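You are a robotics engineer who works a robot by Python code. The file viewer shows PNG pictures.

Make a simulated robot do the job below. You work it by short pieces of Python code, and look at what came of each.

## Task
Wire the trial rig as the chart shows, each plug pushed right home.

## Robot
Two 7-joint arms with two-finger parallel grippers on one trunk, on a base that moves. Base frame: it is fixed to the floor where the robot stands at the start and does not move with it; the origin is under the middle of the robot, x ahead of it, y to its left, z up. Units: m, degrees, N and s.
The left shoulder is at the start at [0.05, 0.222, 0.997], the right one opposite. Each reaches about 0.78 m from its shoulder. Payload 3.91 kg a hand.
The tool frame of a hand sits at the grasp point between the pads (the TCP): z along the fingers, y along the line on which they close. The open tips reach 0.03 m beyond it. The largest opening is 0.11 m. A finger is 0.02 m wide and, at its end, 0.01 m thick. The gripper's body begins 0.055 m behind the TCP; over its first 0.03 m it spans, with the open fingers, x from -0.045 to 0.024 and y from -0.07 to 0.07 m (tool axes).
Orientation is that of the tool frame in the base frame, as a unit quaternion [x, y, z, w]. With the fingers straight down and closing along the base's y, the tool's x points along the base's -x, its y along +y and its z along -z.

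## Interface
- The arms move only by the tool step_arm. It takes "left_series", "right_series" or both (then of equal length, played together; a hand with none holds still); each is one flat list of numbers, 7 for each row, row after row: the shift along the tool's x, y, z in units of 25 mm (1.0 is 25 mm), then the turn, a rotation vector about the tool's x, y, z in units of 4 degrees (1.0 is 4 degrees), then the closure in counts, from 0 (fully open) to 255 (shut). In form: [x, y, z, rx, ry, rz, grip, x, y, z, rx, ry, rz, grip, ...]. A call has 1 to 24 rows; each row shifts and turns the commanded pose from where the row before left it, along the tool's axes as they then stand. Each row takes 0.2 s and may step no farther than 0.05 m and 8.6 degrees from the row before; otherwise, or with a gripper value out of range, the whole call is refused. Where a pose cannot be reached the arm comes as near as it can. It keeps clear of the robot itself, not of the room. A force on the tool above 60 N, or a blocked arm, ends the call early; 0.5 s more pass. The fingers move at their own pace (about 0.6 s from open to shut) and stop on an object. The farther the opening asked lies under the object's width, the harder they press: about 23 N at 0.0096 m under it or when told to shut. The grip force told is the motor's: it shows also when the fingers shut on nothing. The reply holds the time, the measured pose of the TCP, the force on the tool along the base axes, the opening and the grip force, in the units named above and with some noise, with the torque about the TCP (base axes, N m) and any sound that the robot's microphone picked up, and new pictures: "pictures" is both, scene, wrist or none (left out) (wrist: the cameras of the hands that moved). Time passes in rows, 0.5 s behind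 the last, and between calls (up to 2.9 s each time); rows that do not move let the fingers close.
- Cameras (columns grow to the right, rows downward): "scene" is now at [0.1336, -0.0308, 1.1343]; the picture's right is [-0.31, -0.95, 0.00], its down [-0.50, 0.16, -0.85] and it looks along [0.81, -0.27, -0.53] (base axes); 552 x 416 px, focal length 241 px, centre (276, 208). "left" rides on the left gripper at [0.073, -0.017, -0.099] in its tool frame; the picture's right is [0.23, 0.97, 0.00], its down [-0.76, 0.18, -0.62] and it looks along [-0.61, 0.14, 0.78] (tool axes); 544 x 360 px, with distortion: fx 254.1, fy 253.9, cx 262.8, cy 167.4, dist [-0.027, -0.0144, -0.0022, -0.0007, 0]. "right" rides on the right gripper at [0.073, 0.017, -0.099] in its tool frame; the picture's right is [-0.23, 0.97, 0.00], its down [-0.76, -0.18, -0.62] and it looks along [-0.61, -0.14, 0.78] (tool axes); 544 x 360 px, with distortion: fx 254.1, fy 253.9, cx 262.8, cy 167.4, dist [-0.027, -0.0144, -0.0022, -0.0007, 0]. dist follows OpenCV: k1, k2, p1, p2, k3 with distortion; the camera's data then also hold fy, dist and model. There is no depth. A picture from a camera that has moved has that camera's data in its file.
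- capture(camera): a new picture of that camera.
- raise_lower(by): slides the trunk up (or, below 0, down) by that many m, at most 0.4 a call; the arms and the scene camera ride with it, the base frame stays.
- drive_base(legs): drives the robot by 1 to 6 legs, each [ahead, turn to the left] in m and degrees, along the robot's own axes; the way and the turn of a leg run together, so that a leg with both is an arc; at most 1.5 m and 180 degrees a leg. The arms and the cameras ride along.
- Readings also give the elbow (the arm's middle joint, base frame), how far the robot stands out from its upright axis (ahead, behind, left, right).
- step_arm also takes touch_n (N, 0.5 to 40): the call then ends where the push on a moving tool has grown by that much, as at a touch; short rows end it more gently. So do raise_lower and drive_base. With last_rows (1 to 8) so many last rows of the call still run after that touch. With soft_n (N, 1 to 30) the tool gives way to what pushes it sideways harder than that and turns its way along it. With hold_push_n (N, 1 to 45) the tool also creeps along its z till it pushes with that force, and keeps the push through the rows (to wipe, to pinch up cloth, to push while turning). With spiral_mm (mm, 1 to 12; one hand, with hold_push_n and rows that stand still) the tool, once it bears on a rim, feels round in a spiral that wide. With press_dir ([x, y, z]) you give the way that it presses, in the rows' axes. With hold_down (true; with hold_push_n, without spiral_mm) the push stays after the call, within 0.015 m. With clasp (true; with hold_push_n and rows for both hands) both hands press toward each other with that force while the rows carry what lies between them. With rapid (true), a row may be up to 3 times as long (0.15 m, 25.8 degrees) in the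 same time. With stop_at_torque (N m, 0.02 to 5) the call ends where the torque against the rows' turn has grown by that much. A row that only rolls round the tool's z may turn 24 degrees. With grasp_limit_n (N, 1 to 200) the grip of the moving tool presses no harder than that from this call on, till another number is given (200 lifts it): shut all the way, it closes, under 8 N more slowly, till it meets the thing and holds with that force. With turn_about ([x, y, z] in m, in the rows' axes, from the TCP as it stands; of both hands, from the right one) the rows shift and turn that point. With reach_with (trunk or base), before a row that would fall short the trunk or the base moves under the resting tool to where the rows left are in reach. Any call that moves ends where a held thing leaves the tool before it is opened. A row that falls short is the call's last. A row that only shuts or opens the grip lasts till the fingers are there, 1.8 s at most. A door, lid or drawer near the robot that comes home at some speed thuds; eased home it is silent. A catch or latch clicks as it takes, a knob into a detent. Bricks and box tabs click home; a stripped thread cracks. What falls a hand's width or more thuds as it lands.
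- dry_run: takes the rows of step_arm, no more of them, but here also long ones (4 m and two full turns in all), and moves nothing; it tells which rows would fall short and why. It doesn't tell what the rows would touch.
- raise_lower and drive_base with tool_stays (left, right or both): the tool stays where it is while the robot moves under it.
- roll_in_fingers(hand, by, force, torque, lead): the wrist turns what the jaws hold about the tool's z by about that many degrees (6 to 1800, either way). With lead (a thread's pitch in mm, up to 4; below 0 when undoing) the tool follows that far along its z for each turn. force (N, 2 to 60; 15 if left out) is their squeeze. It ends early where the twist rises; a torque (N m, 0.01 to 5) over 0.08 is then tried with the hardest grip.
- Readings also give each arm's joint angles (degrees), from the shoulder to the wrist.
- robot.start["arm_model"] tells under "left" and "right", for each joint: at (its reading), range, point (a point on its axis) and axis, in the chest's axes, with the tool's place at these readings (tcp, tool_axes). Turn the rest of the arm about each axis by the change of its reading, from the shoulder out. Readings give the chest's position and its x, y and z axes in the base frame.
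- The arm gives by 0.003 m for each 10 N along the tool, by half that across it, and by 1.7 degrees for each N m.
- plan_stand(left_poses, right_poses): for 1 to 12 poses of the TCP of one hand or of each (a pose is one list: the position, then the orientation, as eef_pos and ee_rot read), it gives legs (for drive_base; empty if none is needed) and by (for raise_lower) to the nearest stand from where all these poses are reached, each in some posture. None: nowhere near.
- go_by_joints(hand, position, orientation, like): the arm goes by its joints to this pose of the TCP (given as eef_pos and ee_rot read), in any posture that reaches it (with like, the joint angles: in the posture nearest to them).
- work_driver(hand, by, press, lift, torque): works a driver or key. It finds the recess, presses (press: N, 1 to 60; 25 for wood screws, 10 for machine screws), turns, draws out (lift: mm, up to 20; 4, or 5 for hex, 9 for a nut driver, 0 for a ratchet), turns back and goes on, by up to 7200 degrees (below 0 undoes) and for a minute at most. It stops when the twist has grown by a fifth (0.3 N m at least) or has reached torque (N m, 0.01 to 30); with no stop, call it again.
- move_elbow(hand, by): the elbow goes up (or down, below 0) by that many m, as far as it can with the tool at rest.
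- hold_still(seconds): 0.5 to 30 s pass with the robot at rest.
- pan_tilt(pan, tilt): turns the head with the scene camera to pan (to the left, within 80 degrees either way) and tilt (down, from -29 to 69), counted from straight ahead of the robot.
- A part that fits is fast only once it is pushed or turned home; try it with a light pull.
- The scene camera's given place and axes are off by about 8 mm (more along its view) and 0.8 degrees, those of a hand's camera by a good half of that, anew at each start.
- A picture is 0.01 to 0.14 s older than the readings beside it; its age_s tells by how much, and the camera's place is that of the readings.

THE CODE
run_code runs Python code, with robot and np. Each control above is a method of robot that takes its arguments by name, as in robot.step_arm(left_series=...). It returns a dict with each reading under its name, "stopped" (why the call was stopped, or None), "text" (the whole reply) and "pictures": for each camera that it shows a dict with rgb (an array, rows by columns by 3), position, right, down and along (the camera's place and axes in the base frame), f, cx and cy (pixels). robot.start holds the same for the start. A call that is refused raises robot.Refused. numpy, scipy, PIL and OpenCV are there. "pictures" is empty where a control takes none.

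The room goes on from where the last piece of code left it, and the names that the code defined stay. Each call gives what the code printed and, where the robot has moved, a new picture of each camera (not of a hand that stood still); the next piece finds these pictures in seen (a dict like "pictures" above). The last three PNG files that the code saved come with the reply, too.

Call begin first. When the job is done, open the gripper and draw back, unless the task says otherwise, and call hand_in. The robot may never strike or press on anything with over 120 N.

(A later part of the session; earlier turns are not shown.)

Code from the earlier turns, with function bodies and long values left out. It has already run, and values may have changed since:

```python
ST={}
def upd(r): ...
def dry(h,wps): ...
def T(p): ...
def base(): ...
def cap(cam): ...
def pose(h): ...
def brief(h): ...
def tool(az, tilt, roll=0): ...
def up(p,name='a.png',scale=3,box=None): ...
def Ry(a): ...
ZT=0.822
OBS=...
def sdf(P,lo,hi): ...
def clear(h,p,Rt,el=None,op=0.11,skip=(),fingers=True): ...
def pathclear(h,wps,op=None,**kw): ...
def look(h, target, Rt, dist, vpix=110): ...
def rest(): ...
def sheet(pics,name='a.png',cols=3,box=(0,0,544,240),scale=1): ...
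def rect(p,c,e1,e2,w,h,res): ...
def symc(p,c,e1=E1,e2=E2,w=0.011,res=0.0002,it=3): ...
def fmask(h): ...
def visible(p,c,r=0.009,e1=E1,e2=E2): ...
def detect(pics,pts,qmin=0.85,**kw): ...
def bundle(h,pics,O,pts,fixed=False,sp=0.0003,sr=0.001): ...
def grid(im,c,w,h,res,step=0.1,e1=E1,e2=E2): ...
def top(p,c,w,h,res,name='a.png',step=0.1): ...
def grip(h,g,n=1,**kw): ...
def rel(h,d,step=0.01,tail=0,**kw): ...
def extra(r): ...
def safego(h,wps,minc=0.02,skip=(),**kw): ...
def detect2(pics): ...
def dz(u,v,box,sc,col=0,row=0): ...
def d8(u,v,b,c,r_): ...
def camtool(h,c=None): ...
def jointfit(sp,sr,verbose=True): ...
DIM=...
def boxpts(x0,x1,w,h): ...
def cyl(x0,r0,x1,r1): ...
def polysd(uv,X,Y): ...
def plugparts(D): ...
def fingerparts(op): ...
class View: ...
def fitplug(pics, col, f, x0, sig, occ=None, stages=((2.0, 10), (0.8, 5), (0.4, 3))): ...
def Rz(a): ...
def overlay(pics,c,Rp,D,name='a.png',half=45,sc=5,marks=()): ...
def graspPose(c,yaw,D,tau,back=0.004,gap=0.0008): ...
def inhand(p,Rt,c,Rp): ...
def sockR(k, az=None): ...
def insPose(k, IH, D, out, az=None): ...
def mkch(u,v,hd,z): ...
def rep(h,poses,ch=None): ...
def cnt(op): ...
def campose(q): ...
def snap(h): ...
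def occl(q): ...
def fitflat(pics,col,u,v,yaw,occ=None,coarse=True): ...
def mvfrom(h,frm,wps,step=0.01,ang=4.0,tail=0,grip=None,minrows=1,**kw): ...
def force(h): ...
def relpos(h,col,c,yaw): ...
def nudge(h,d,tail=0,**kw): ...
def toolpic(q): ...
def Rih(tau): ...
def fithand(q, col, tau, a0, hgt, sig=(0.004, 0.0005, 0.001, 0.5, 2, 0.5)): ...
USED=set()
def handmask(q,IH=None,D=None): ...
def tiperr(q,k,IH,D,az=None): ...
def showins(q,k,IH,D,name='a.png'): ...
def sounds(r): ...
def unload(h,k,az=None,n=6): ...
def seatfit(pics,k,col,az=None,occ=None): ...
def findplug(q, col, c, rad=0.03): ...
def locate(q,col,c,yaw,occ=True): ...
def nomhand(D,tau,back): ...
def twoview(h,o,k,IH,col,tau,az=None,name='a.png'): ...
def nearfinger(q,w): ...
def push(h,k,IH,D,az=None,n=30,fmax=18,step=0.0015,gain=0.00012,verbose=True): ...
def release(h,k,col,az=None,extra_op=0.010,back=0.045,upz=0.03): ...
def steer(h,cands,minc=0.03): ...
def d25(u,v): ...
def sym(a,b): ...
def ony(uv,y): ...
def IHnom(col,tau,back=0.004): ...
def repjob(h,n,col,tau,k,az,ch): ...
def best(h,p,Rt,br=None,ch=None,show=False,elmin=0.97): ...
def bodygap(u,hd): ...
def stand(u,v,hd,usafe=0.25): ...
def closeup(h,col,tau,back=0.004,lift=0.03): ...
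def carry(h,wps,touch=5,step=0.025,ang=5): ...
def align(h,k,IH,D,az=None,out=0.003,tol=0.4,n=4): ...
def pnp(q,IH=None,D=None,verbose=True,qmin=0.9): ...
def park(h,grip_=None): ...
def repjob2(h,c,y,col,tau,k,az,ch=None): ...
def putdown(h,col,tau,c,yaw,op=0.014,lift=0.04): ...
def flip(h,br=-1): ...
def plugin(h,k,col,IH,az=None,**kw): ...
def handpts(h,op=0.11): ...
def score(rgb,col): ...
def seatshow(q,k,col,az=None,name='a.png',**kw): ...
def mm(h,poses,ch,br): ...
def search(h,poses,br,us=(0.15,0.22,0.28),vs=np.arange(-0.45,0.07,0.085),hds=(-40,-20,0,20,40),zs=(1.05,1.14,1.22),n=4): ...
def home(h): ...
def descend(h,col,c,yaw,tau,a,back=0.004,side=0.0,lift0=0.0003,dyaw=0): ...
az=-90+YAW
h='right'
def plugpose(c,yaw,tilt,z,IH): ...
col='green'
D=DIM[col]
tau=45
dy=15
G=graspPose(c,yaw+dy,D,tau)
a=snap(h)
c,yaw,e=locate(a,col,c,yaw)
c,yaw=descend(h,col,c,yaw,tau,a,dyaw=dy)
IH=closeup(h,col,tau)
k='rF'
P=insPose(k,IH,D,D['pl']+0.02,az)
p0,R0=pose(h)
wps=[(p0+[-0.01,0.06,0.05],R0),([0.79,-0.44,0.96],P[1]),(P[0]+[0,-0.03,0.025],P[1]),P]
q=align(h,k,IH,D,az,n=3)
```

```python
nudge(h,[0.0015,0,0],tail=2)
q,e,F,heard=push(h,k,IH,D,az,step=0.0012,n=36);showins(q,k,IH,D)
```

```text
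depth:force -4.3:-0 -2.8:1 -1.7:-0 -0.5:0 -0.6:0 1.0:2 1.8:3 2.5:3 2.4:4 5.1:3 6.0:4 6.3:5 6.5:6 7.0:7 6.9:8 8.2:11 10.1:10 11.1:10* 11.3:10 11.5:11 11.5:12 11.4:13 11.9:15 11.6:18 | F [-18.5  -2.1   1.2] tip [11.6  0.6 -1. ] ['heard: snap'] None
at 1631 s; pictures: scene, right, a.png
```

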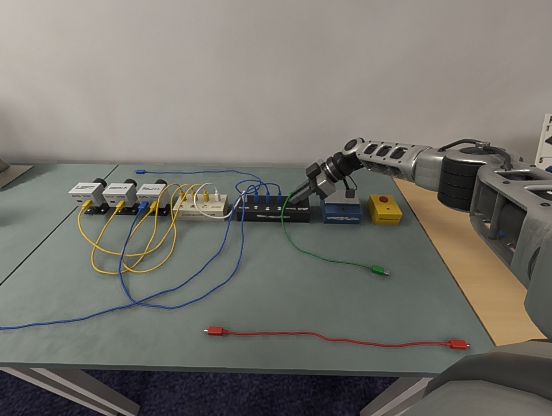

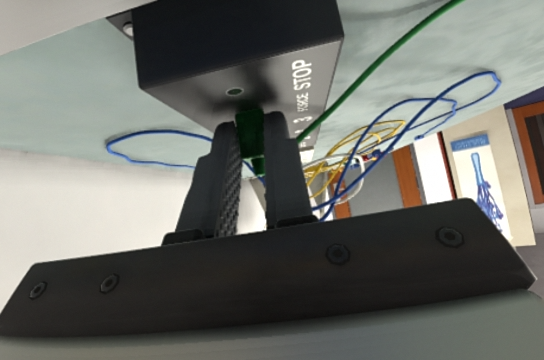

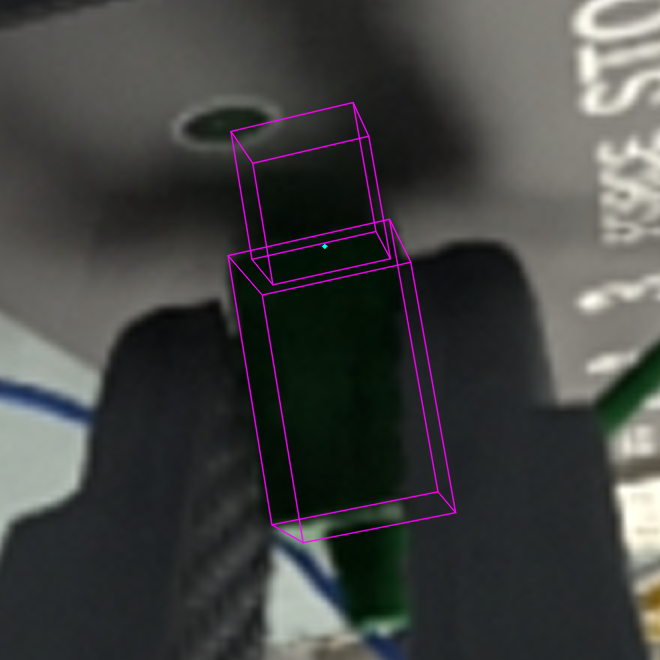

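```python
q=release(h,k,'green',az)
overlay([q],*seatfit([q],k,'green',az,occ=[occl(q)]),sc=5)
OBS['arch']=([0.78,-0.345,0.822],[0.97,0.02,0.975])
p0,R0=pose(h);carry(h,[(p0+[-0.03,-0.05,0.07],R0)],touch=4)
col='red';D=DIM[col];tau=45
s=cap('scene');c,yaw=findplug(s,col,np.array([0.53,-0.66,0.828]));print(c,yaw)
G=graspPose(c,-90,D,tau)
for st in [(0.22,-0.30,25,1.2),(0.22,-0.30,10,1.2),(0.22,-0.30,25,1.24),(0.13,-0.34,25,1.22),(0.08,-0.37,25,1.22),(0.13,-0.34,10,1.22)]:
    rep(h,[(str(st),G),('   rS',insPose('rS',IHnom(col,tau),D,0,az))],mkch(*st))
```

```text
unloaded [-2.9  1.5 -3.4]
pnp ['rS'] shift mm [ 0.4 -0.5 -1.9] res px 0.02
rF gap mm -0.41 [ 0.6 -0.2] [ 3.  -0.3  0.8] e 0.182
[ 0.5096 -0.6249  0.8298] 91.78778646393812
(0.22, -0.3, 25, 1.2):   [  73   74 -134  134 -132  100 -167] m5 elz1.16 d0.264  [  73   74 -134  134   48 -100   13] m10 elz1.16 d0.264
   rS:   [  74   50 -101   46  -30   59   86] m44 elz1.14 d0.555  [ 57  48 -60  46 118 -68 -85] m44 elz1.09 d0.555
(0.22, -0.3, 10, 1.2):   [  86   49 -141  127 -121   96 -170] m2 elz1.17 d0.298  [  81   53 -133  127   56 -101    8] m14 elz1.16 d0.298
   rS:   none  none
(0.22, -0.3, 25, 1.24):   [  68   67 -136  127 -133   94 -163] m9 elz1.18 d0.297  [  57   70 -122  127   44  -97   13] m17 elz1.17 d0.297
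   rS:   [  73   44 -112   36  -16   59   77] m34 elz1.17 d0.569  [ 57  44 -67  36 125 -66 -93] m34 elz1.12 d0.569
(0.13, -0.34, 25, 1.22):   [  25   65  -67  117 -139  114  168] m1 elz1.10 d0.341  [  73   63 -123  117   57  -98    2] m17 elz1.17 d0.341
   rS:   none  none
(0.08, -0.37, 25, 1.22):   [  51   60  -90  107 -129  109  169] m3 elz1.12 d0.382  [  77   56 -123  107   63  -97   -3] m18 elz1.17 d0.382
   rS:   none  none
(0.13, -0.34, 10, 1.22):   [  62   47 -103  106 -129  109  169] m3 elz1.12 d0.383  [  80   41 -127  106   63  -97   -3] m18 elz1.17 d0.383
   rS:   none  none
at 1644 s; pictures: scene, right, a.png
```

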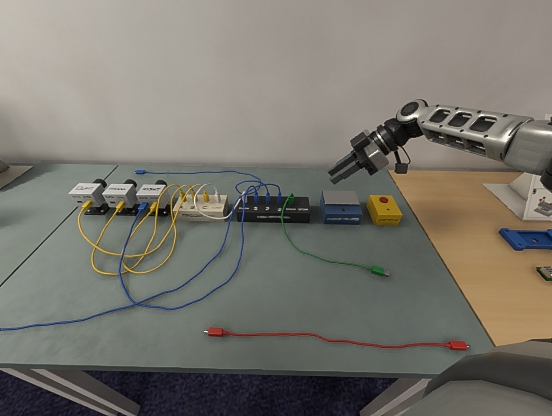

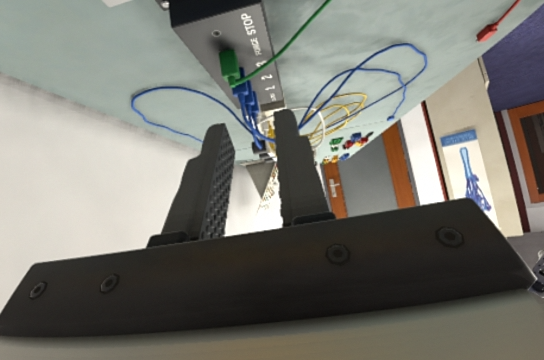

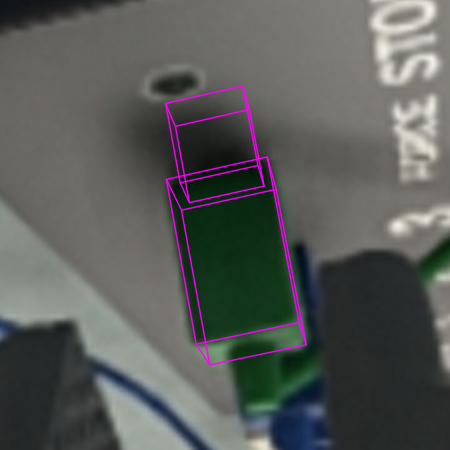

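```python
p0,R0=pose(h);safego(h,[([0.76,-0.50,1.05],tool(-90,10))],fix=0,quiet=True)
r=upd(robot.drive_base(legs=[[-0.11,0]]));print(r['stopped'],base())
grip(h,cnt(D['W']+0.015),1)
yaw=-88;G=graspPose(c,yaw,D,tau)
wps=[(G[0]+[0.01,0.02,0.08],G[1])];print(dry(h,wps+[G]),pathclear(h,wps))
safego(h,wps,fix=0)
q=snap(h);c,yaw,e=locate(q,col,c,yaw);print(c,yaw,e);overlay([q],c,Rz(yaw),D)
```

```text
None [ 0.1124 -0.3465 25.5   ]
every row is in reach (np.float64(0.0806), 'table')
right t 1649.5 p [ 0.5197 -0.5885  0.9277] z [ 0.034 -0.709 -0.704] x [ 0.027 -0.704  0.71 ] F [-0.3  1.1 -0.1] M [ 0.02  0.04 -0.04] open 0.0278 gf 0.0 J [  82   68 -112  126   65 -113   -4] elb [ 0.485 -0.716  1.178] stopped None
[ 0.513  -0.6356  0.8285] -93.99155841073193 0.10729504059997604
at 1649 s; pictures: scene, right, left, a.png
```

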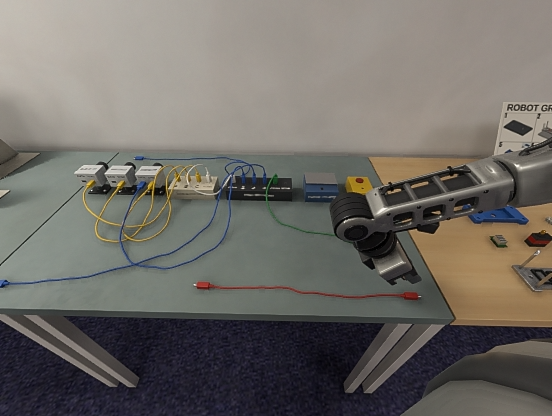

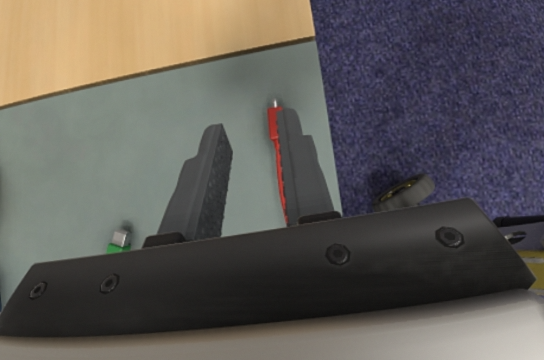

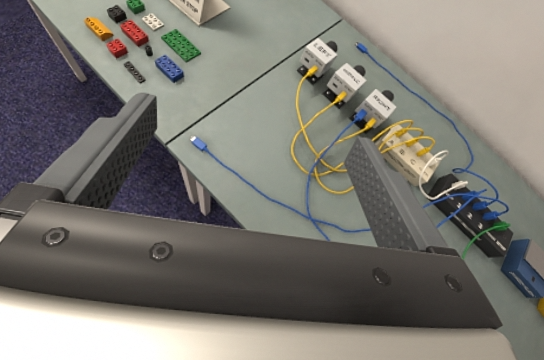

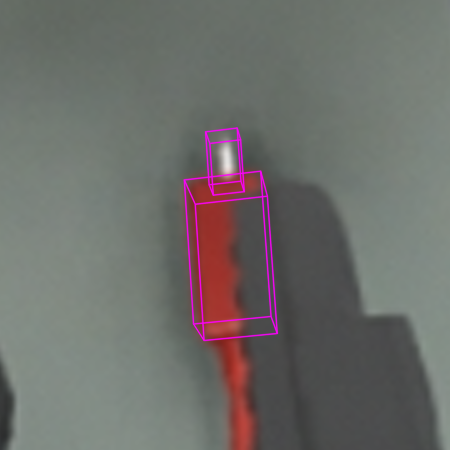

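```python
dy=6;G=graspPose(c,yaw+dy,D,tau)
carry(h,[(G[0]+[0,0,0.033],G[1])],touch=4);brief(h)
a=snap(h);c,yaw,e=locate(a,col,c,yaw);print(c,yaw,e)
c,yaw=descend(h,col,c,yaw,tau,a,dyaw=dy)
IH=closeup(h,col,tau);brief(h)
```

```text
right t 1652.7 p [ 0.5146 -0.6137  0.8829] z [ 0.019 -0.704 -0.71 ] x [ 0.023 -0.709  0.704] F [ 0.2  0.2 -0.1] M [ 0.    0.   -0.04] open 0.0278 gf 0.1 J [  76   70 -116  123   58 -106   -5] elb [ 0.475 -0.727  1.166] stopped None
[ 0.5138 -0.6345  0.8285] -92.54881426236355 0.13776454221664072
touch True plug [ 0.5132 -0.6337  0.8285] -92.8 0.19 off mm [-1.  -2.3 -0.1] [ 0.8 -0.2  0.3]
open 0.0119 gf 22.9
None []
in hand [ 0.0191  0.0003 -0.0222  0.0653  0.5869  0.0204] nom 0.0179 -0.0222 e 0.106 open 0.0119
right t 1663.0 p [ 0.5131 -0.6173  0.8784] z [ 0.057 -0.709 -0.703] x [ 0.05  -0.701  0.712] F [0.9 0.4 0.6] M [-0.01  0.02  0.01] open 0.0119 gf 23.3 J [  74   70 -116  123   55 -106   -6] elb [ 0.475 -0.73   1.163] stopped None
at 1663 s; pictures: scene, right, a.png
```

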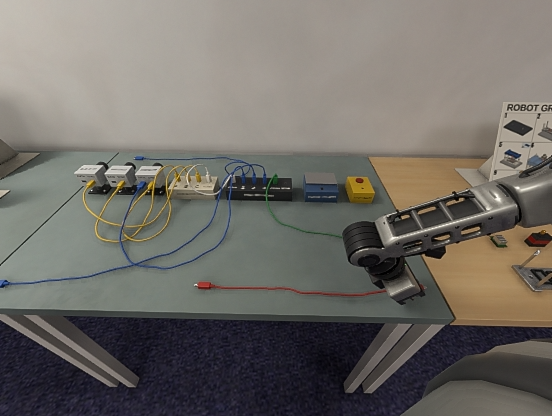

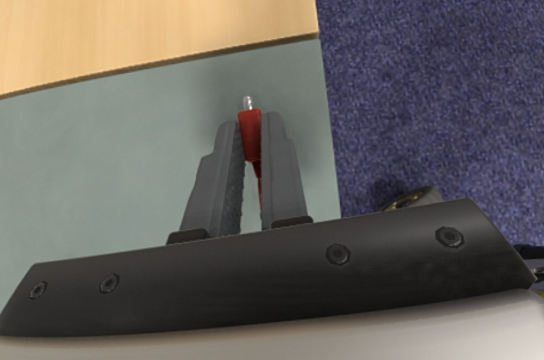

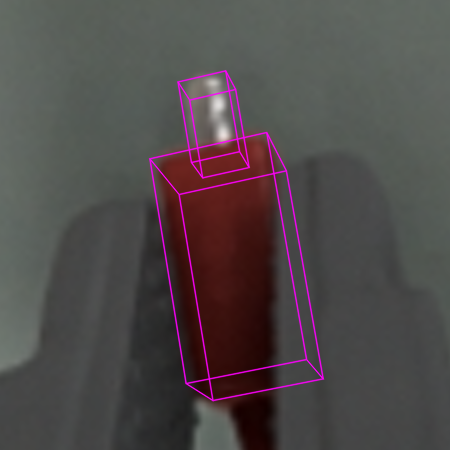

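```python
k='rS';P=insPose(k,IH,D,D['pl']+0.02,az);p0,R0=pose(h)
wps=[(p0+[0.06,0.02,0.03],tool(-85,35)),([0.70,-0.50,0.97],P[1])]
print(dry(h,wps),pathclear(h,wps))
carry(h,wps,touch=4)
r=upd(robot.drive_base(legs=[[0.135,0]],tool_stays='right'));print(r['stopped'],sounds(r),base());brief(h)
wps=[([0.80,-0.44,0.97],P[1]),(P[0]+[0,-0.03,0.025],P[1]),P]
print(dry(h,wps+[insPose(k,IH,D,-0.005,az)]),pathclear(h,wps),clear(h,*insPose(k,IH,D,0,az),op=0.015,fingers=False,skip=('arch',)))
```

```text
every row is in reach (np.float64(0.0332), 'table')
None [] [ 0.2362 -0.2907 25.1   ]
right t 1677.1 p [ 0.702  -0.5015  0.97  ] z [ 0.015  0.708 -0.706] x [-0.014 -0.706 -0.708] F [ 1.  -0.9 -0.5] M [-0.01 -0.01 -0.01] open 0.0119 gf 23.2 J [ 70 103 -93 109 136 -52 -84] elb [ 0.464 -0.76   1.215] stopped None
every row is in reach (np.float64(0.0177), 'arch') (np.float64(0.0162), 'force')
at 1677 s; pictures: scene, right, left
```

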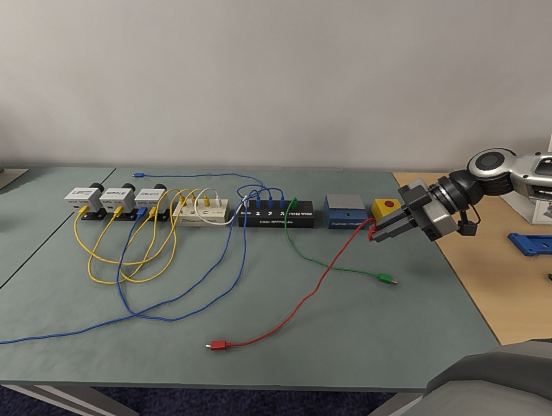

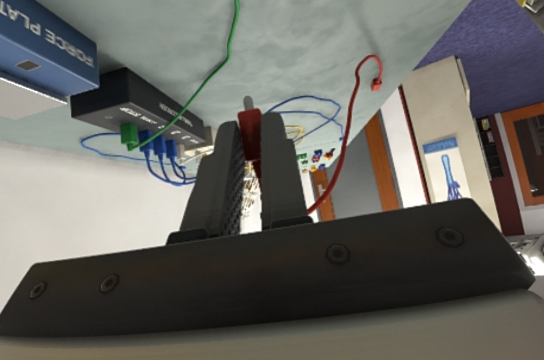

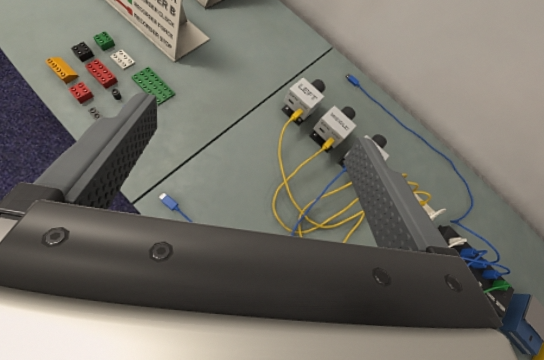

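```python
carry(h,wps,touch=4);brief(h)
q=align(h,k,IH,D,az,n=3);showins(q,k,IH,D)
```

```text
right t 1687.4 p [ 0.8853 -0.3877  0.9231] z [ 0.009  0.707 -0.707] x [-0.009 -0.707 -0.707] F [-0.1  0.2 -0.7] M [-0.    0.03 -0.01] open 0.0119 gf 22.7 J [ 70  59 -87  60 136 -59 -84] elb [ 0.63  -0.626  1.142] stopped None
pnp: no sockets
align [[-18.6, -2.1, -1.5], [-3.7, 0.2, 0.8], [-3.8, 0.4, 0.8], [-3.6, 0.3, 0.7]] [-0.  -0.  -0.1] F [-0.1  0.1  1.2]
at 1690 s; pictures: scene, right, a.png
```

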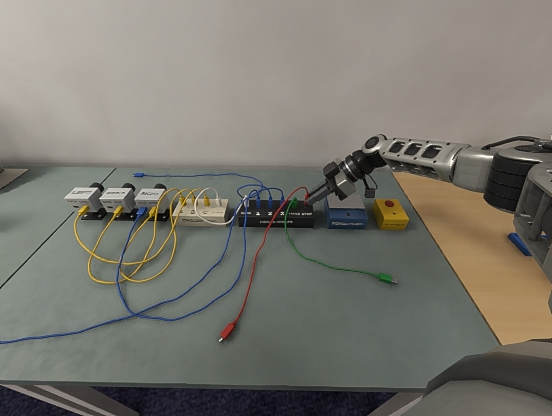

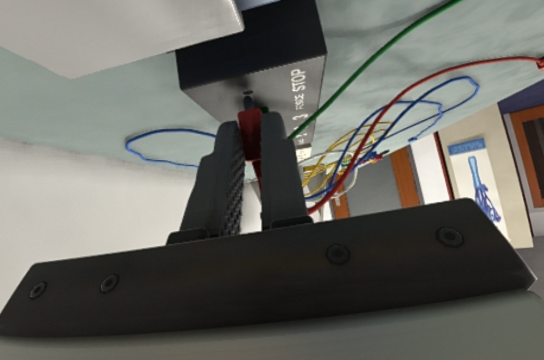

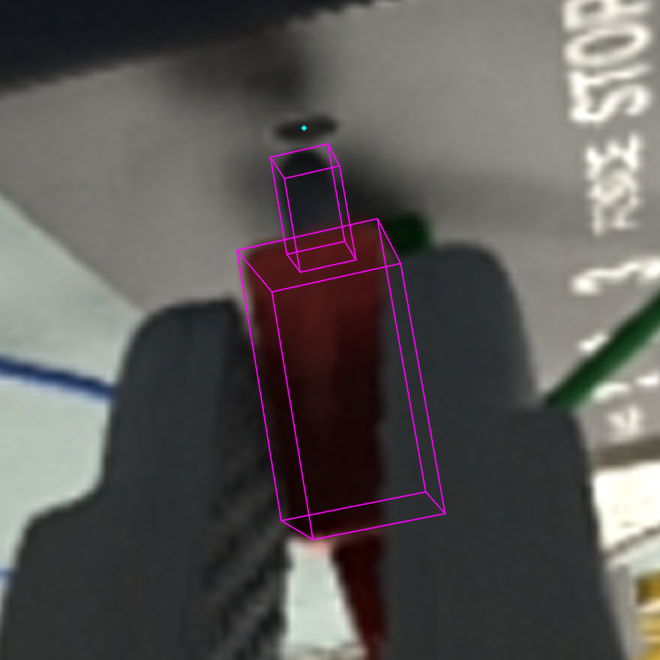

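```python
q,e,F,heard=push(h,k,IH,D,az,step=0.0012,n=36);showins(q,k,IH,D)
```

```text
depth:force -2.6:0 -2.0:-1 -0.5:1 -0.9:2 0.3:3 0.7:2 1.5:4 1.5:4 2.9:6 2.2:6 3.4:8 4.2:10 3.9:12 3.9:13 8.1:9* 8.5:10 8.4:11 8.1:14 7.8:13 8.5:15 8.2:17 8.2:19 | F [-19.1  -0.9   0.8] tip [ 8.2  0.5 -0.3] ['heard: snap'] None
at 1705 s; pictures: scene, right, a.png
```

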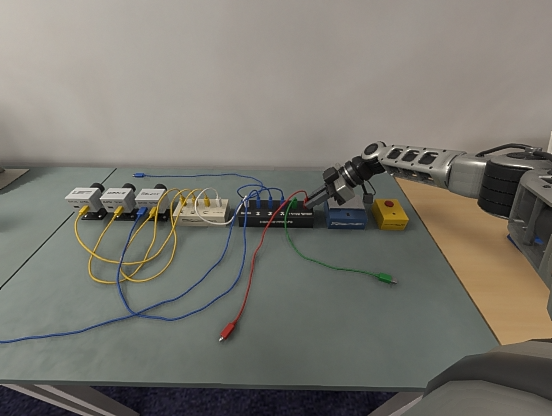

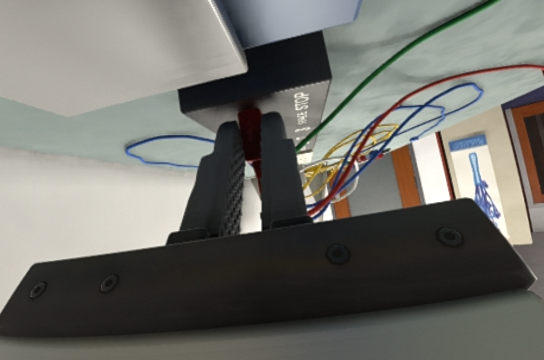

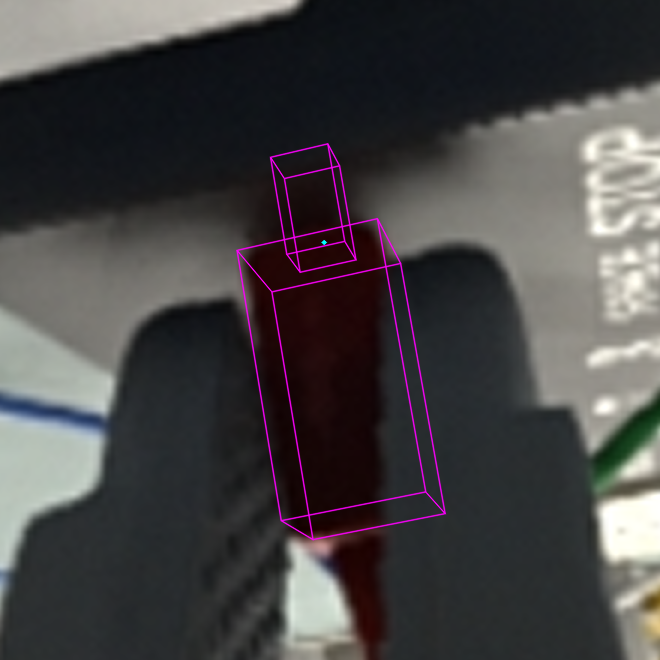

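```python
q=release(h,k,'red',az)
overlay([q],*seatfit([q],k,'red',az,occ=[occl(q)]),sc=5,name='b.png')
OBS['arch']=([0.78,-0.378,0.822],[0.97,0.02,0.975])
p0,R0=pose(h);carry(h,[(p0+[-0.03,-0.05,0.07],R0)],touch=4)
col='green';D=DIM[col];tau=45
s=cap('scene');c,yaw=findplug(s,col,np.array([0.67,-0.53,0.828]));yaw=-100+(yaw+100+90)%180-90;print(c,yaw)
grip(h,cnt(D['W']+0.015),1)
G=graspPose(c,-95,D,tau)
wps=[([0.74,-0.50,1.0],tool(-95,10)),(G[0]+[0,0.01,0.06],G[1])];print(dry(h,wps+[G]),pathclear(h,wps))
safego(h,wps,fix=0)
q=snap(h);c,yaw,e=locate(q,col,c,yaw);print(c,yaw,e);overlay([q],c,Rz(yaw),D)
```

```text
unloaded [-2.8  0.7 -1.4]
pnp: no sockets
rS gap mm 1.63 [-0.8  0.2] [2.5 0.6 0.6] e 0.149
[ 0.6732 -0.5223  0.8295] -103.96629598755118
every row is in reach (np.float64(0.0525), 'arch')
right t 1720.4 p [ 0.6717 -0.4931  0.9098] z [-0.062 -0.7   -0.711] x [-0.066 -0.708  0.703] F [-0.4 -0.  -0.2] M [ 0.03 -0.01 -0.02] open 0.03 gf 0.0 J [  81   58 -110  113   73 -112   -1] elb [ 0.634 -0.617  1.165] stopped None
[ 0.6778 -0.5334  0.8282] -110.92972700498775 0.07750753436693357
at 1720 s; pictures: scene, right, b.png, a.png
```

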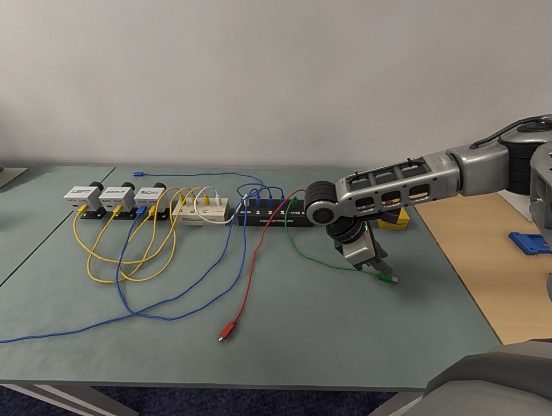

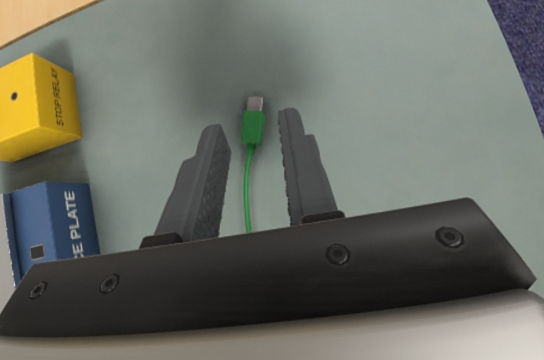

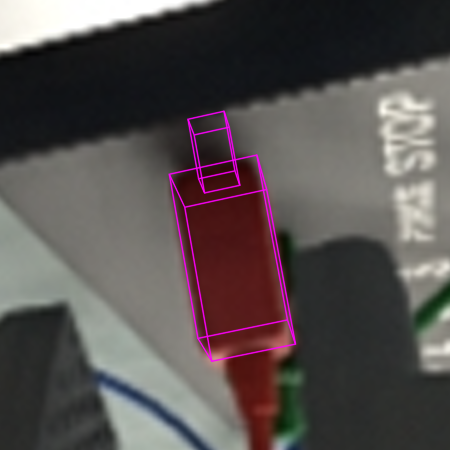

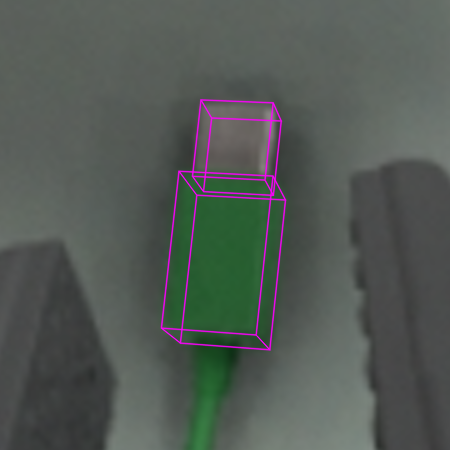

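```python
dy=17;bk=0.0062;G=graspPose(c,yaw+dy,D,tau,bk)
carry(h,[(G[0]+[0,0,0.033],G[1])],touch=4);brief(h)
a=snap(h);c,yaw,e=locate(a,col,c,yaw);print(c,yaw,e)
c,yaw=descend(h,col,c,yaw,tau,a,back=bk,dyaw=dy)
IH=closeup(h,col,tau,back=bk,lift=0.025);brief(h)
k='fp';P0=insPose(k,IH,D,0,az);print(P0[0],clear(h,*P0,op=0.015,fingers=False,skip=('arch',)),(P0[0]+P0[1].apply(handpts(h,0.015)[:24,:3]))[:,2].min())
rep(h,[('fp',P0)])
```

```text
right t 1722.3 p [ 0.6799 -0.5148  0.8816] z [-0.056 -0.704 -0.708] x [-0.046 -0.707  0.706] F [-0.   0.2 -0.3] M [-0.02  0.01  0.01] open 0.03 gf 0.0 J [  80   59 -115  109   69 -105   -5] elb [ 0.634 -0.623  1.164] stopped None
[ 0.6784 -0.5341  0.8282] -111.36685431980223 0.09390675229668292
touch True plug [ 0.6778 -0.5342  0.8282] -110.6 0.12 off mm [-0.8 -0.2  0.4] [-0.5  0.   0. ]
open 0.0151 gf 23.2
None []
in hand [ 0.0242  0.0007 -0.0227  0.0531 -0.2449  0.7705] nom 0.0201 -0.0225 e 0.084 open 0.0151
right t 1730.9 p [ 0.679  -0.5149  0.8736] z [-0.05  -0.703 -0.709] x [-0.053 -0.707  0.705] F [0.4 0.3 0.4] M [-0.04 -0.01  0.08] open 0.0151 gf 23.4 J [  78   58 -115  108   68 -104   -4] elb [ 0.634 -0.62   1.154] stopped None
[ 0.8554 -0.5043  0.9007] (np.float64(0.0182), 'stop') 0.8740651529806986
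fp:   [ 66  71 -92  59 -34  64  80] m51 elz1.15 d0.529  [ 37  66 -43  59 122 -73 -91] m42 elz1.10 d0.529
at 1731 s; pictures: scene, right, a.png
```

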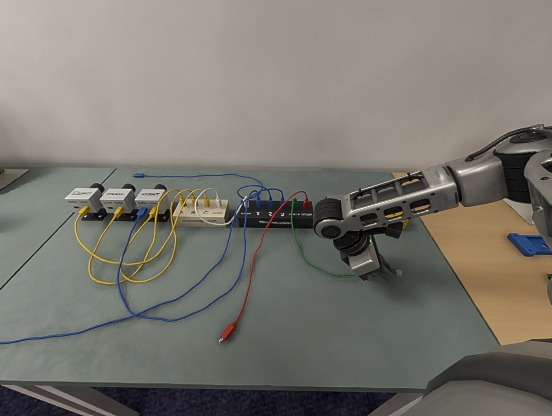

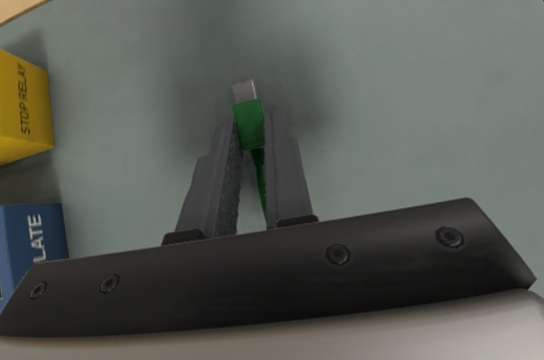

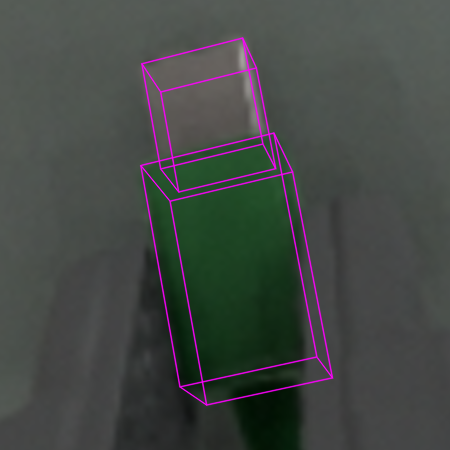

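```python
p,Rt=snap(h)['tcp'];c=p+Rt.apply(IH[0]);c[2]=ZT+D['H']/2
rel(h,[0,0,-0.019],step=0.006,touch_n=3,quiet=True)
r=rel(h,[0,0,-0.010],step=0.001,touch_n=2.5,quiet=True);print(r['stopped'])
nudge(h,[0,0,0.001]);grip(h,cnt(D['W']+0.013),2)
rel(h,[0,0,0.018],step=0.006,touch_n=3,tail=1,quiet=True)
a=snap(h);c,yaw,e=locate(a,col,c,-95);print(c,yaw,e)
dy=float(np.clip(-95-yaw,0,15));bk=0.0055
c,yaw=descend(h,col,c,yaw,tau,a,back=bk,dyaw=dy)
IH=closeup(h,col,tau,back=bk,lift=0.025);brief(h)
P0=insPose(k,IH,D,0,az);print(P0[0],clear(h,*P0,op=0.015,fingers=False,skip=('arch',)),(P0[0]+P0[1].apply(handpts(h,0.015)[:24,:3]))[:,2].min())
```

```text
stopped in row 8 (right hand): the force on the tool changed by as much as was asked; the commanded pose now lies on the row's line, as far along as the tool got
[ 0.678  -0.5384  0.8282] -92.95653902091735 0.1085329472579869
touch True plug [ 0.6771 -0.539   0.8282] -93.1 0.12 off mm [-0.5  0.1  0.2] [ 0.5  0.9 -1. ]
open 0.0149 gf 23.1
None []
in hand [ 0.0203  0.0005 -0.0227 -0.0453 -0.4853  0.5582] nom 0.0194 -0.0225 e 0.073 open 0.0149
right t 1744.7 p [ 0.6801 -0.5194  0.8747] z [-0.037 -0.702 -0.711] x [-0.033 -0.71   0.703] F [0. 0. 0.] M [-0.02 -0.01 -0.01] open 0.0149 gf 22.2 J [  77   60 -113  109   66 -105   -6] elb [ 0.631 -0.628  1.159] stopped None
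[ 0.8554 -0.5043  0.8969] (np.float64(0.0144), 'stop') 0.8702067635092535
at 1745 s; pictures: scene, right, a.png
```

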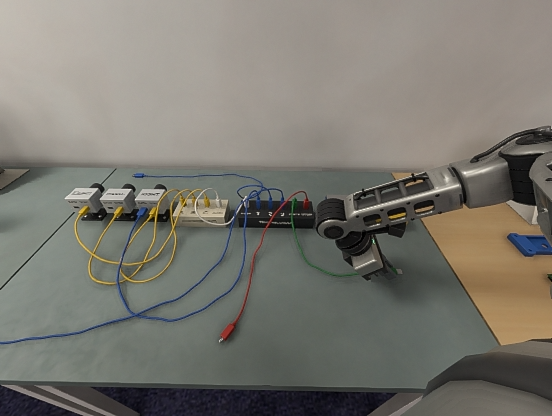

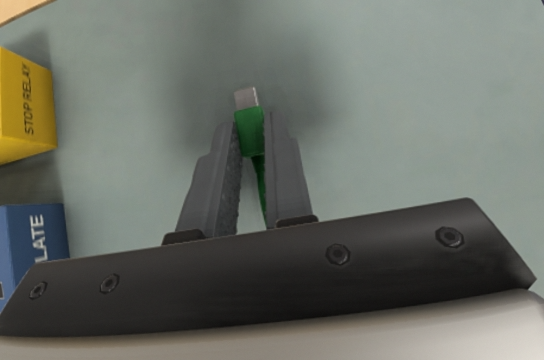

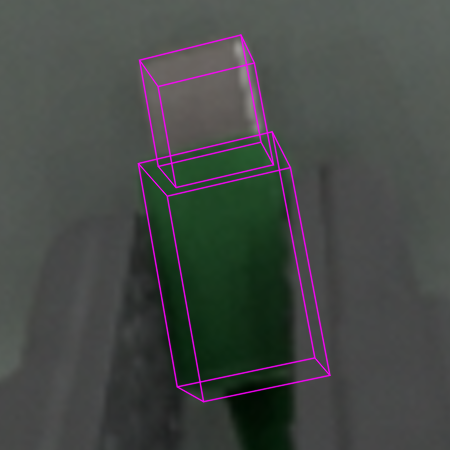

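```python
P=insPose(k,IH,D,D['pl']+0.02,az);p0,R0=pose(h)
wps=[(p0+[0.03,0.0,0.05],tool(-92,30)),([0.77,-0.51,0.96],P[1]),(P[0]+[-0.02,0,0.02],P[1]),P]
print(dry(h,wps+[insPose(k,IH,D,-0.005,az)]),pathclear(h,wps))
carry(h,wps,touch=4);brief(h)
q=align(h,k,IH,D,az,n=3);showins(q,k,IH,D)
s=cap('scene');up(s,'b.png',5,(290,140,450,260))
```

```text
every row is in reach (np.float64(0.0307), 'force')
right t 1754.8 p [ 0.855  -0.5054  0.9291] z [ 0.01   0.702 -0.713] x [-0.008 -0.712 -0.702] F [ 0.5 -0.  -0.3] M [ 0.   -0.02  0.01] open 0.0149 gf 22.7 J [  76   73 -101   62  148  -64  -98] elb [ 0.59  -0.684  1.175] stopped None
pnp: no sockets
align [[-18.9, -0.7, -0.0], [-4.0, -0.1, -0.6], [-3.9, -0.3, -0.6], [-3.8, -0.4, 0.2]] [-0.   0.2  0.1] F [-0.  -0.6  0.3]
at 1758 s; pictures: scene, right, a.png, b.png
```

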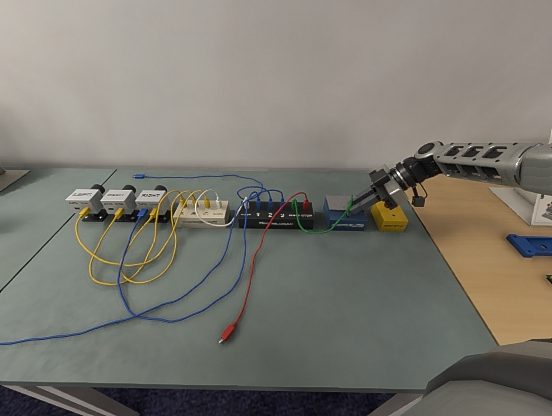

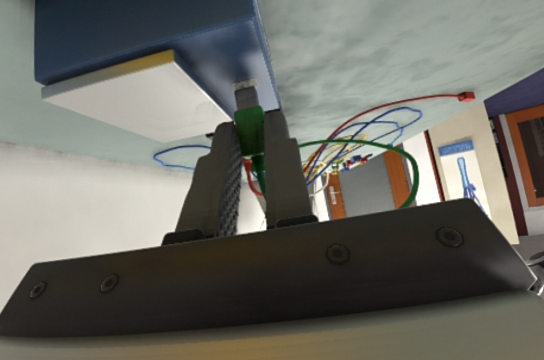

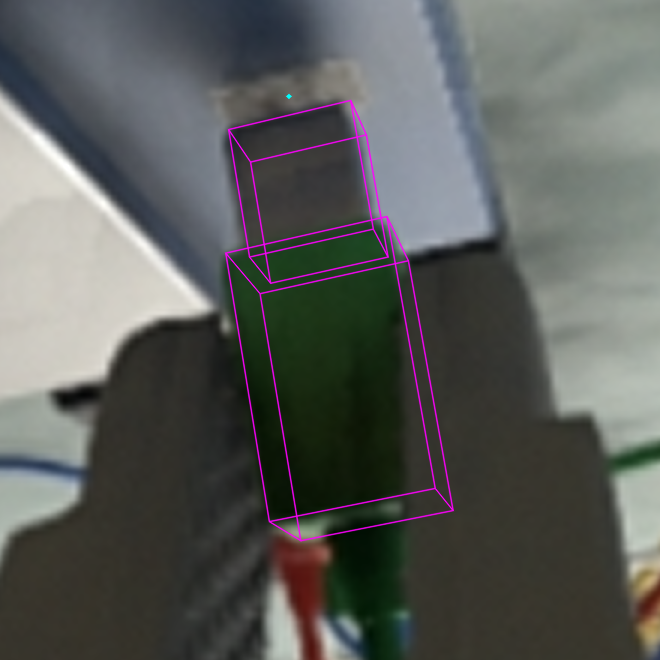

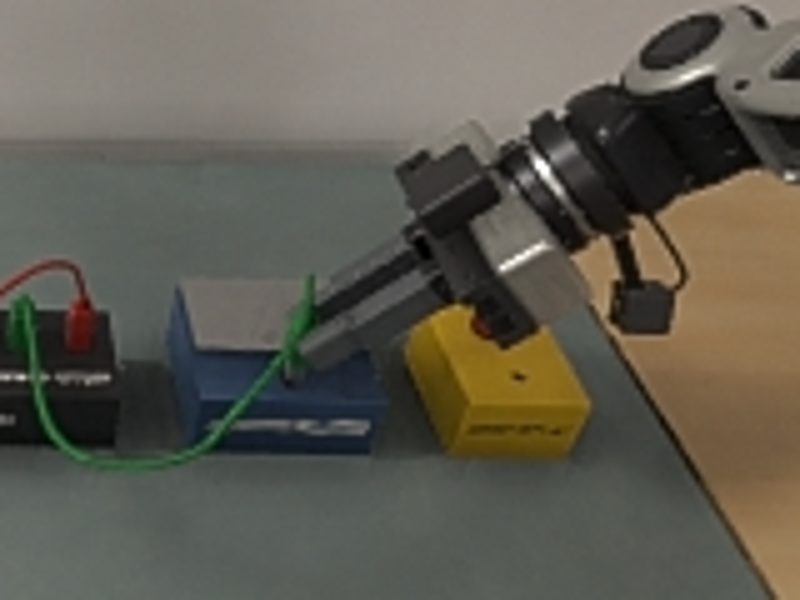

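```python
q,e,F,heard=push(h,k,IH,D,az,step=0.0012,n=36);showins(q,k,IH,D);brief(h)
```

```text
depth:force -3.2:-0 -1.3:-1 -0.0:-0 0.6:1 1.0:1 2.5:2 3.0:5 3.0:4 4.9:3 5.9:6 5.9:5 6.2:6 6.3:8 7.3:9 7.7:10 11.3:9* 11.5:10 12.0:11 12.0:13 12.3:15 11.6:17 12.0:20 | F [-20.1  -1.4   0.3] tip [12.   0.1 -0.8] ['heard: snap'] None
right t 1773.1 p [ 0.8546 -0.5048  0.897 ] z [ 0.018  0.724 -0.689] x [-0.005 -0.69  -0.724] F [-1.4 -0.3 20.1] M [0.3  0.04 0.07] open 0.0149 gf 22.7 J [  63   69  -90   56  148  -64 -103] elb [ 0.595 -0.67   1.151] stopped None
at 1773 s; pictures: scene, right, a.png
```

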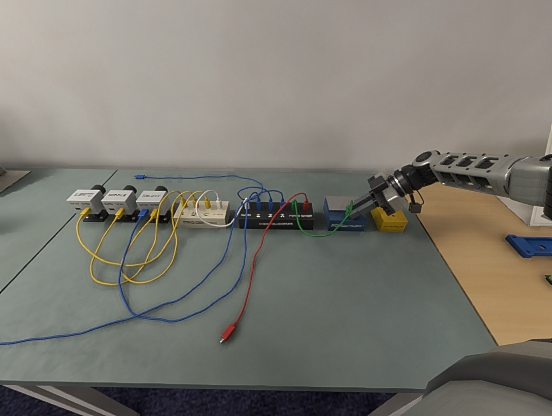

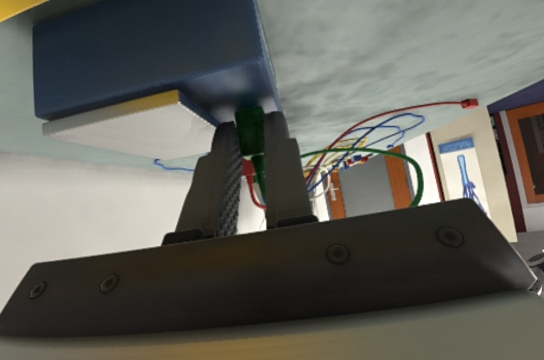

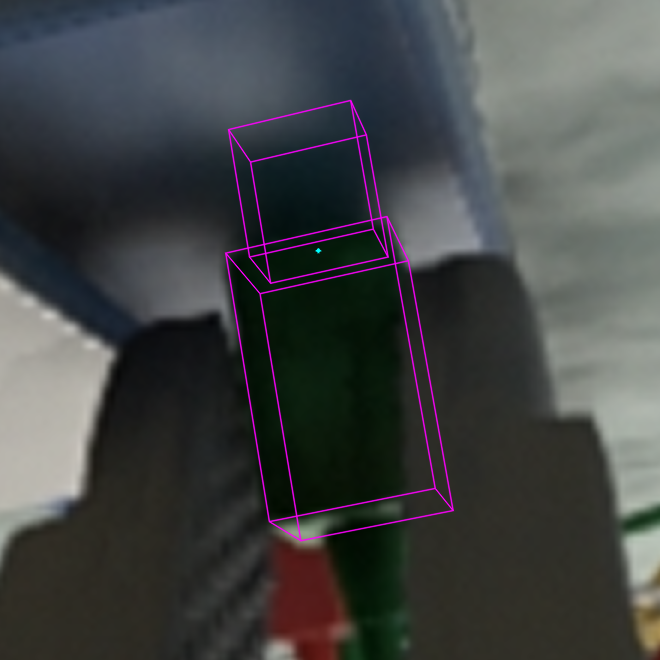

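```python
unload(h,k,az);grip(h,cnt(D['W']+0.0045),2);USED.add(k);print(force(h).round(1),ST[h+'_opening'])
p,Rt=pose(h);Rs=sockR(k,az)
r=mvfrom(h,(p,Rt),[(p+Rs.apply([-0.005,0,0.003]),Rt),(p+Rs.apply([-0.014,0,0.022]),Rt)],step=0.004,touch_n=3,tail=1);print(r['stopped'])
grip(h,cnt(D['W']+0.014),1)
p,Rt=pose(h);r=mvfrom(h,(p,Rt),[(p+Rs.apply([-0.02,0,0.02]),Rt)],touch_n=3,tail=1);print(r['stopped'])
q=snap(h);overlay([q],*seatfit([q],k,'green',az,occ=[occl(q)]),sc=5)
OBS['arch2']=([0.77,-0.49,0.822],[0.88,-0.3,0.955])
```

```text
unloaded [-1.7  3.5 -0.5]
[-4.1 -0.3  3.1] 0.0192
stopped in row 3 (right hand): the force on the tool changed by as much as was asked; the commanded pose now lies on the row's line, as far along as the tool got
stopped in row 1 (right hand): the force on the tool changed by as much as was asked; the commanded pose now lies on the row's line, as far along as the tool got
fp gap mm -1.46 [ 0.7 -6.2] [  5.1 -10.    0.7] e 0.246
at 1781 s; pictures: scene, right, a.png
```

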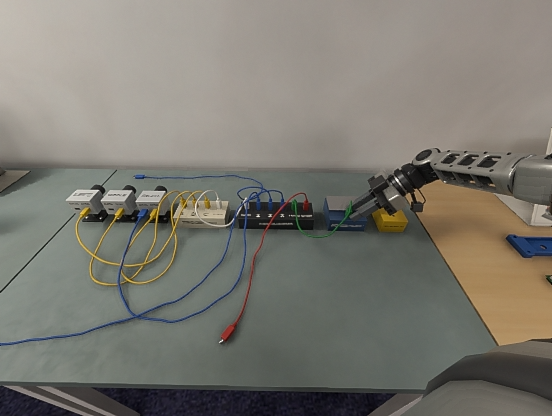

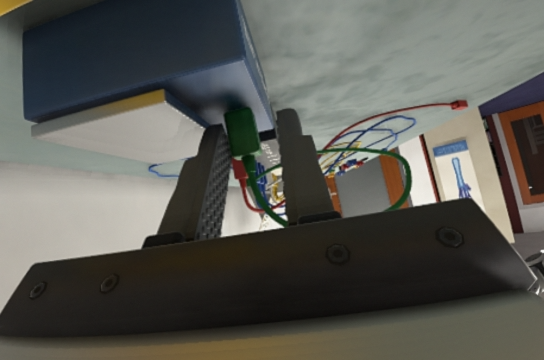

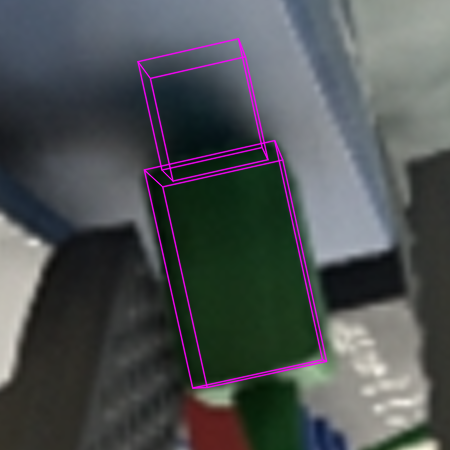

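```python
upd(robot.hold_still(seconds=0.5));brief(h);print(force(h).round(1),ST['text'][-600:])
q=snap(h);up(q,'a.png',4,(130,40,380,240))
```

```text
right t 1781.6 p [ 0.849  -0.5039  0.8984] z [-0.008  0.708 -0.706] x [-0.013 -0.706 -0.708] F [-1.9 -0.3  0. ] M [-0.06  0.04  0.04] open 0.0279 gf 0.1 J [  64   70  -90   58  146  -65 -100] elb [ 0.592 -0.674  1.154] stopped None
[-1.9 -0.3  0. ] ot: [-0.612, 0.692, 0.26, 0.282]
right_wrist_force: [-1.9, -0.1, 0.0]
right_mean force: [-2.32, -0.04, 0.51]
right_moment: [-0.05, 0.05, 0.04]
right_opening: 0.0279
right_grasp_force: 0.1
right_joint angles: [63.7, 70.3, -89.5, 58.3, 145.7, -64.9, -100.3]
right_elbow: [0.5115, -0.7368, 1.1545]
trunk travel left (down, up): [-0.449, 0.034]
robot x, y, heading: [0.2018, -0.3156, 18.6]
stands out: [0.523, 0.293, 0.552, 0.634]
chest position: [0.2055, -0.3154, 1.2066]
chest axes: [[0.948, 0.3183, 0.0002], [-0.3183, 0.948, -0.0001], [-0.0003, 0.0, 1.0]]
head pan, tilt: [-25.1, 42.0]
stops so far: 3
at 1782 s; pictures: scene, a.png
```

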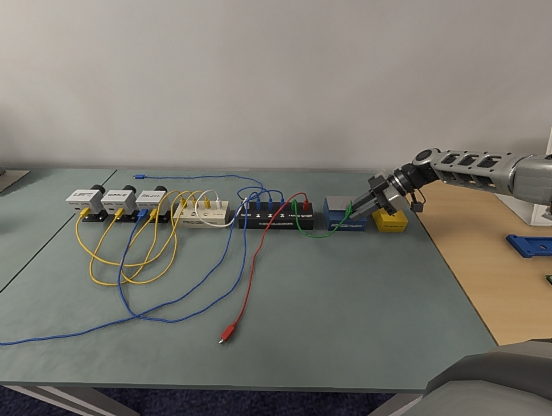

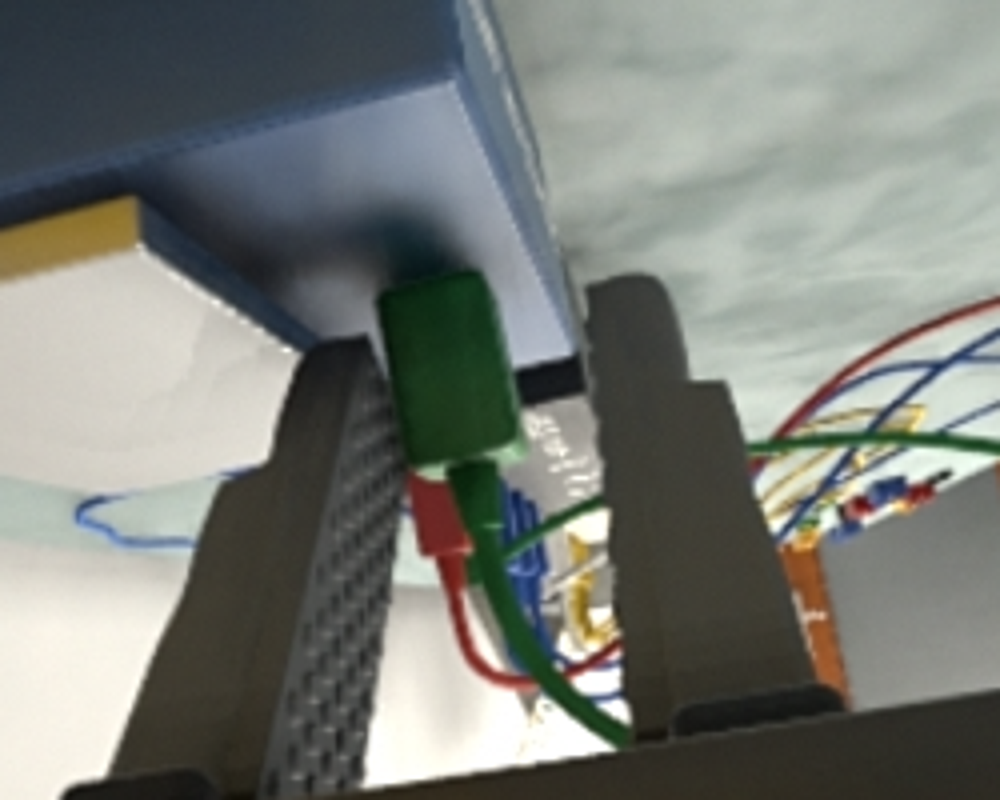

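```python
for i in range(4):
    r=nudge(h,[0,-0.0003,0.0018],tail=2);F=force(h);print(F.round(1),pose(h)[0],sounds(r))
    if np.linalg.norm(F)>6: break
q=snap(h);up(q,'a.png',4,(130,40,380,240))
```

```text
[-3.   0.1 -2.1] [ 0.8491 -0.5039  0.8985] []
[ 0.2  0.4 -0.1] [ 0.8516 -0.5066  0.902 ] []
[-1.1 -0.  -0.1] [ 0.8499 -0.5052  0.9039] []
[-0.8 -0.2 -0.2] [ 0.8523 -0.5053  0.9056] []
at 1785 s; pictures: scene, right, a.png
```

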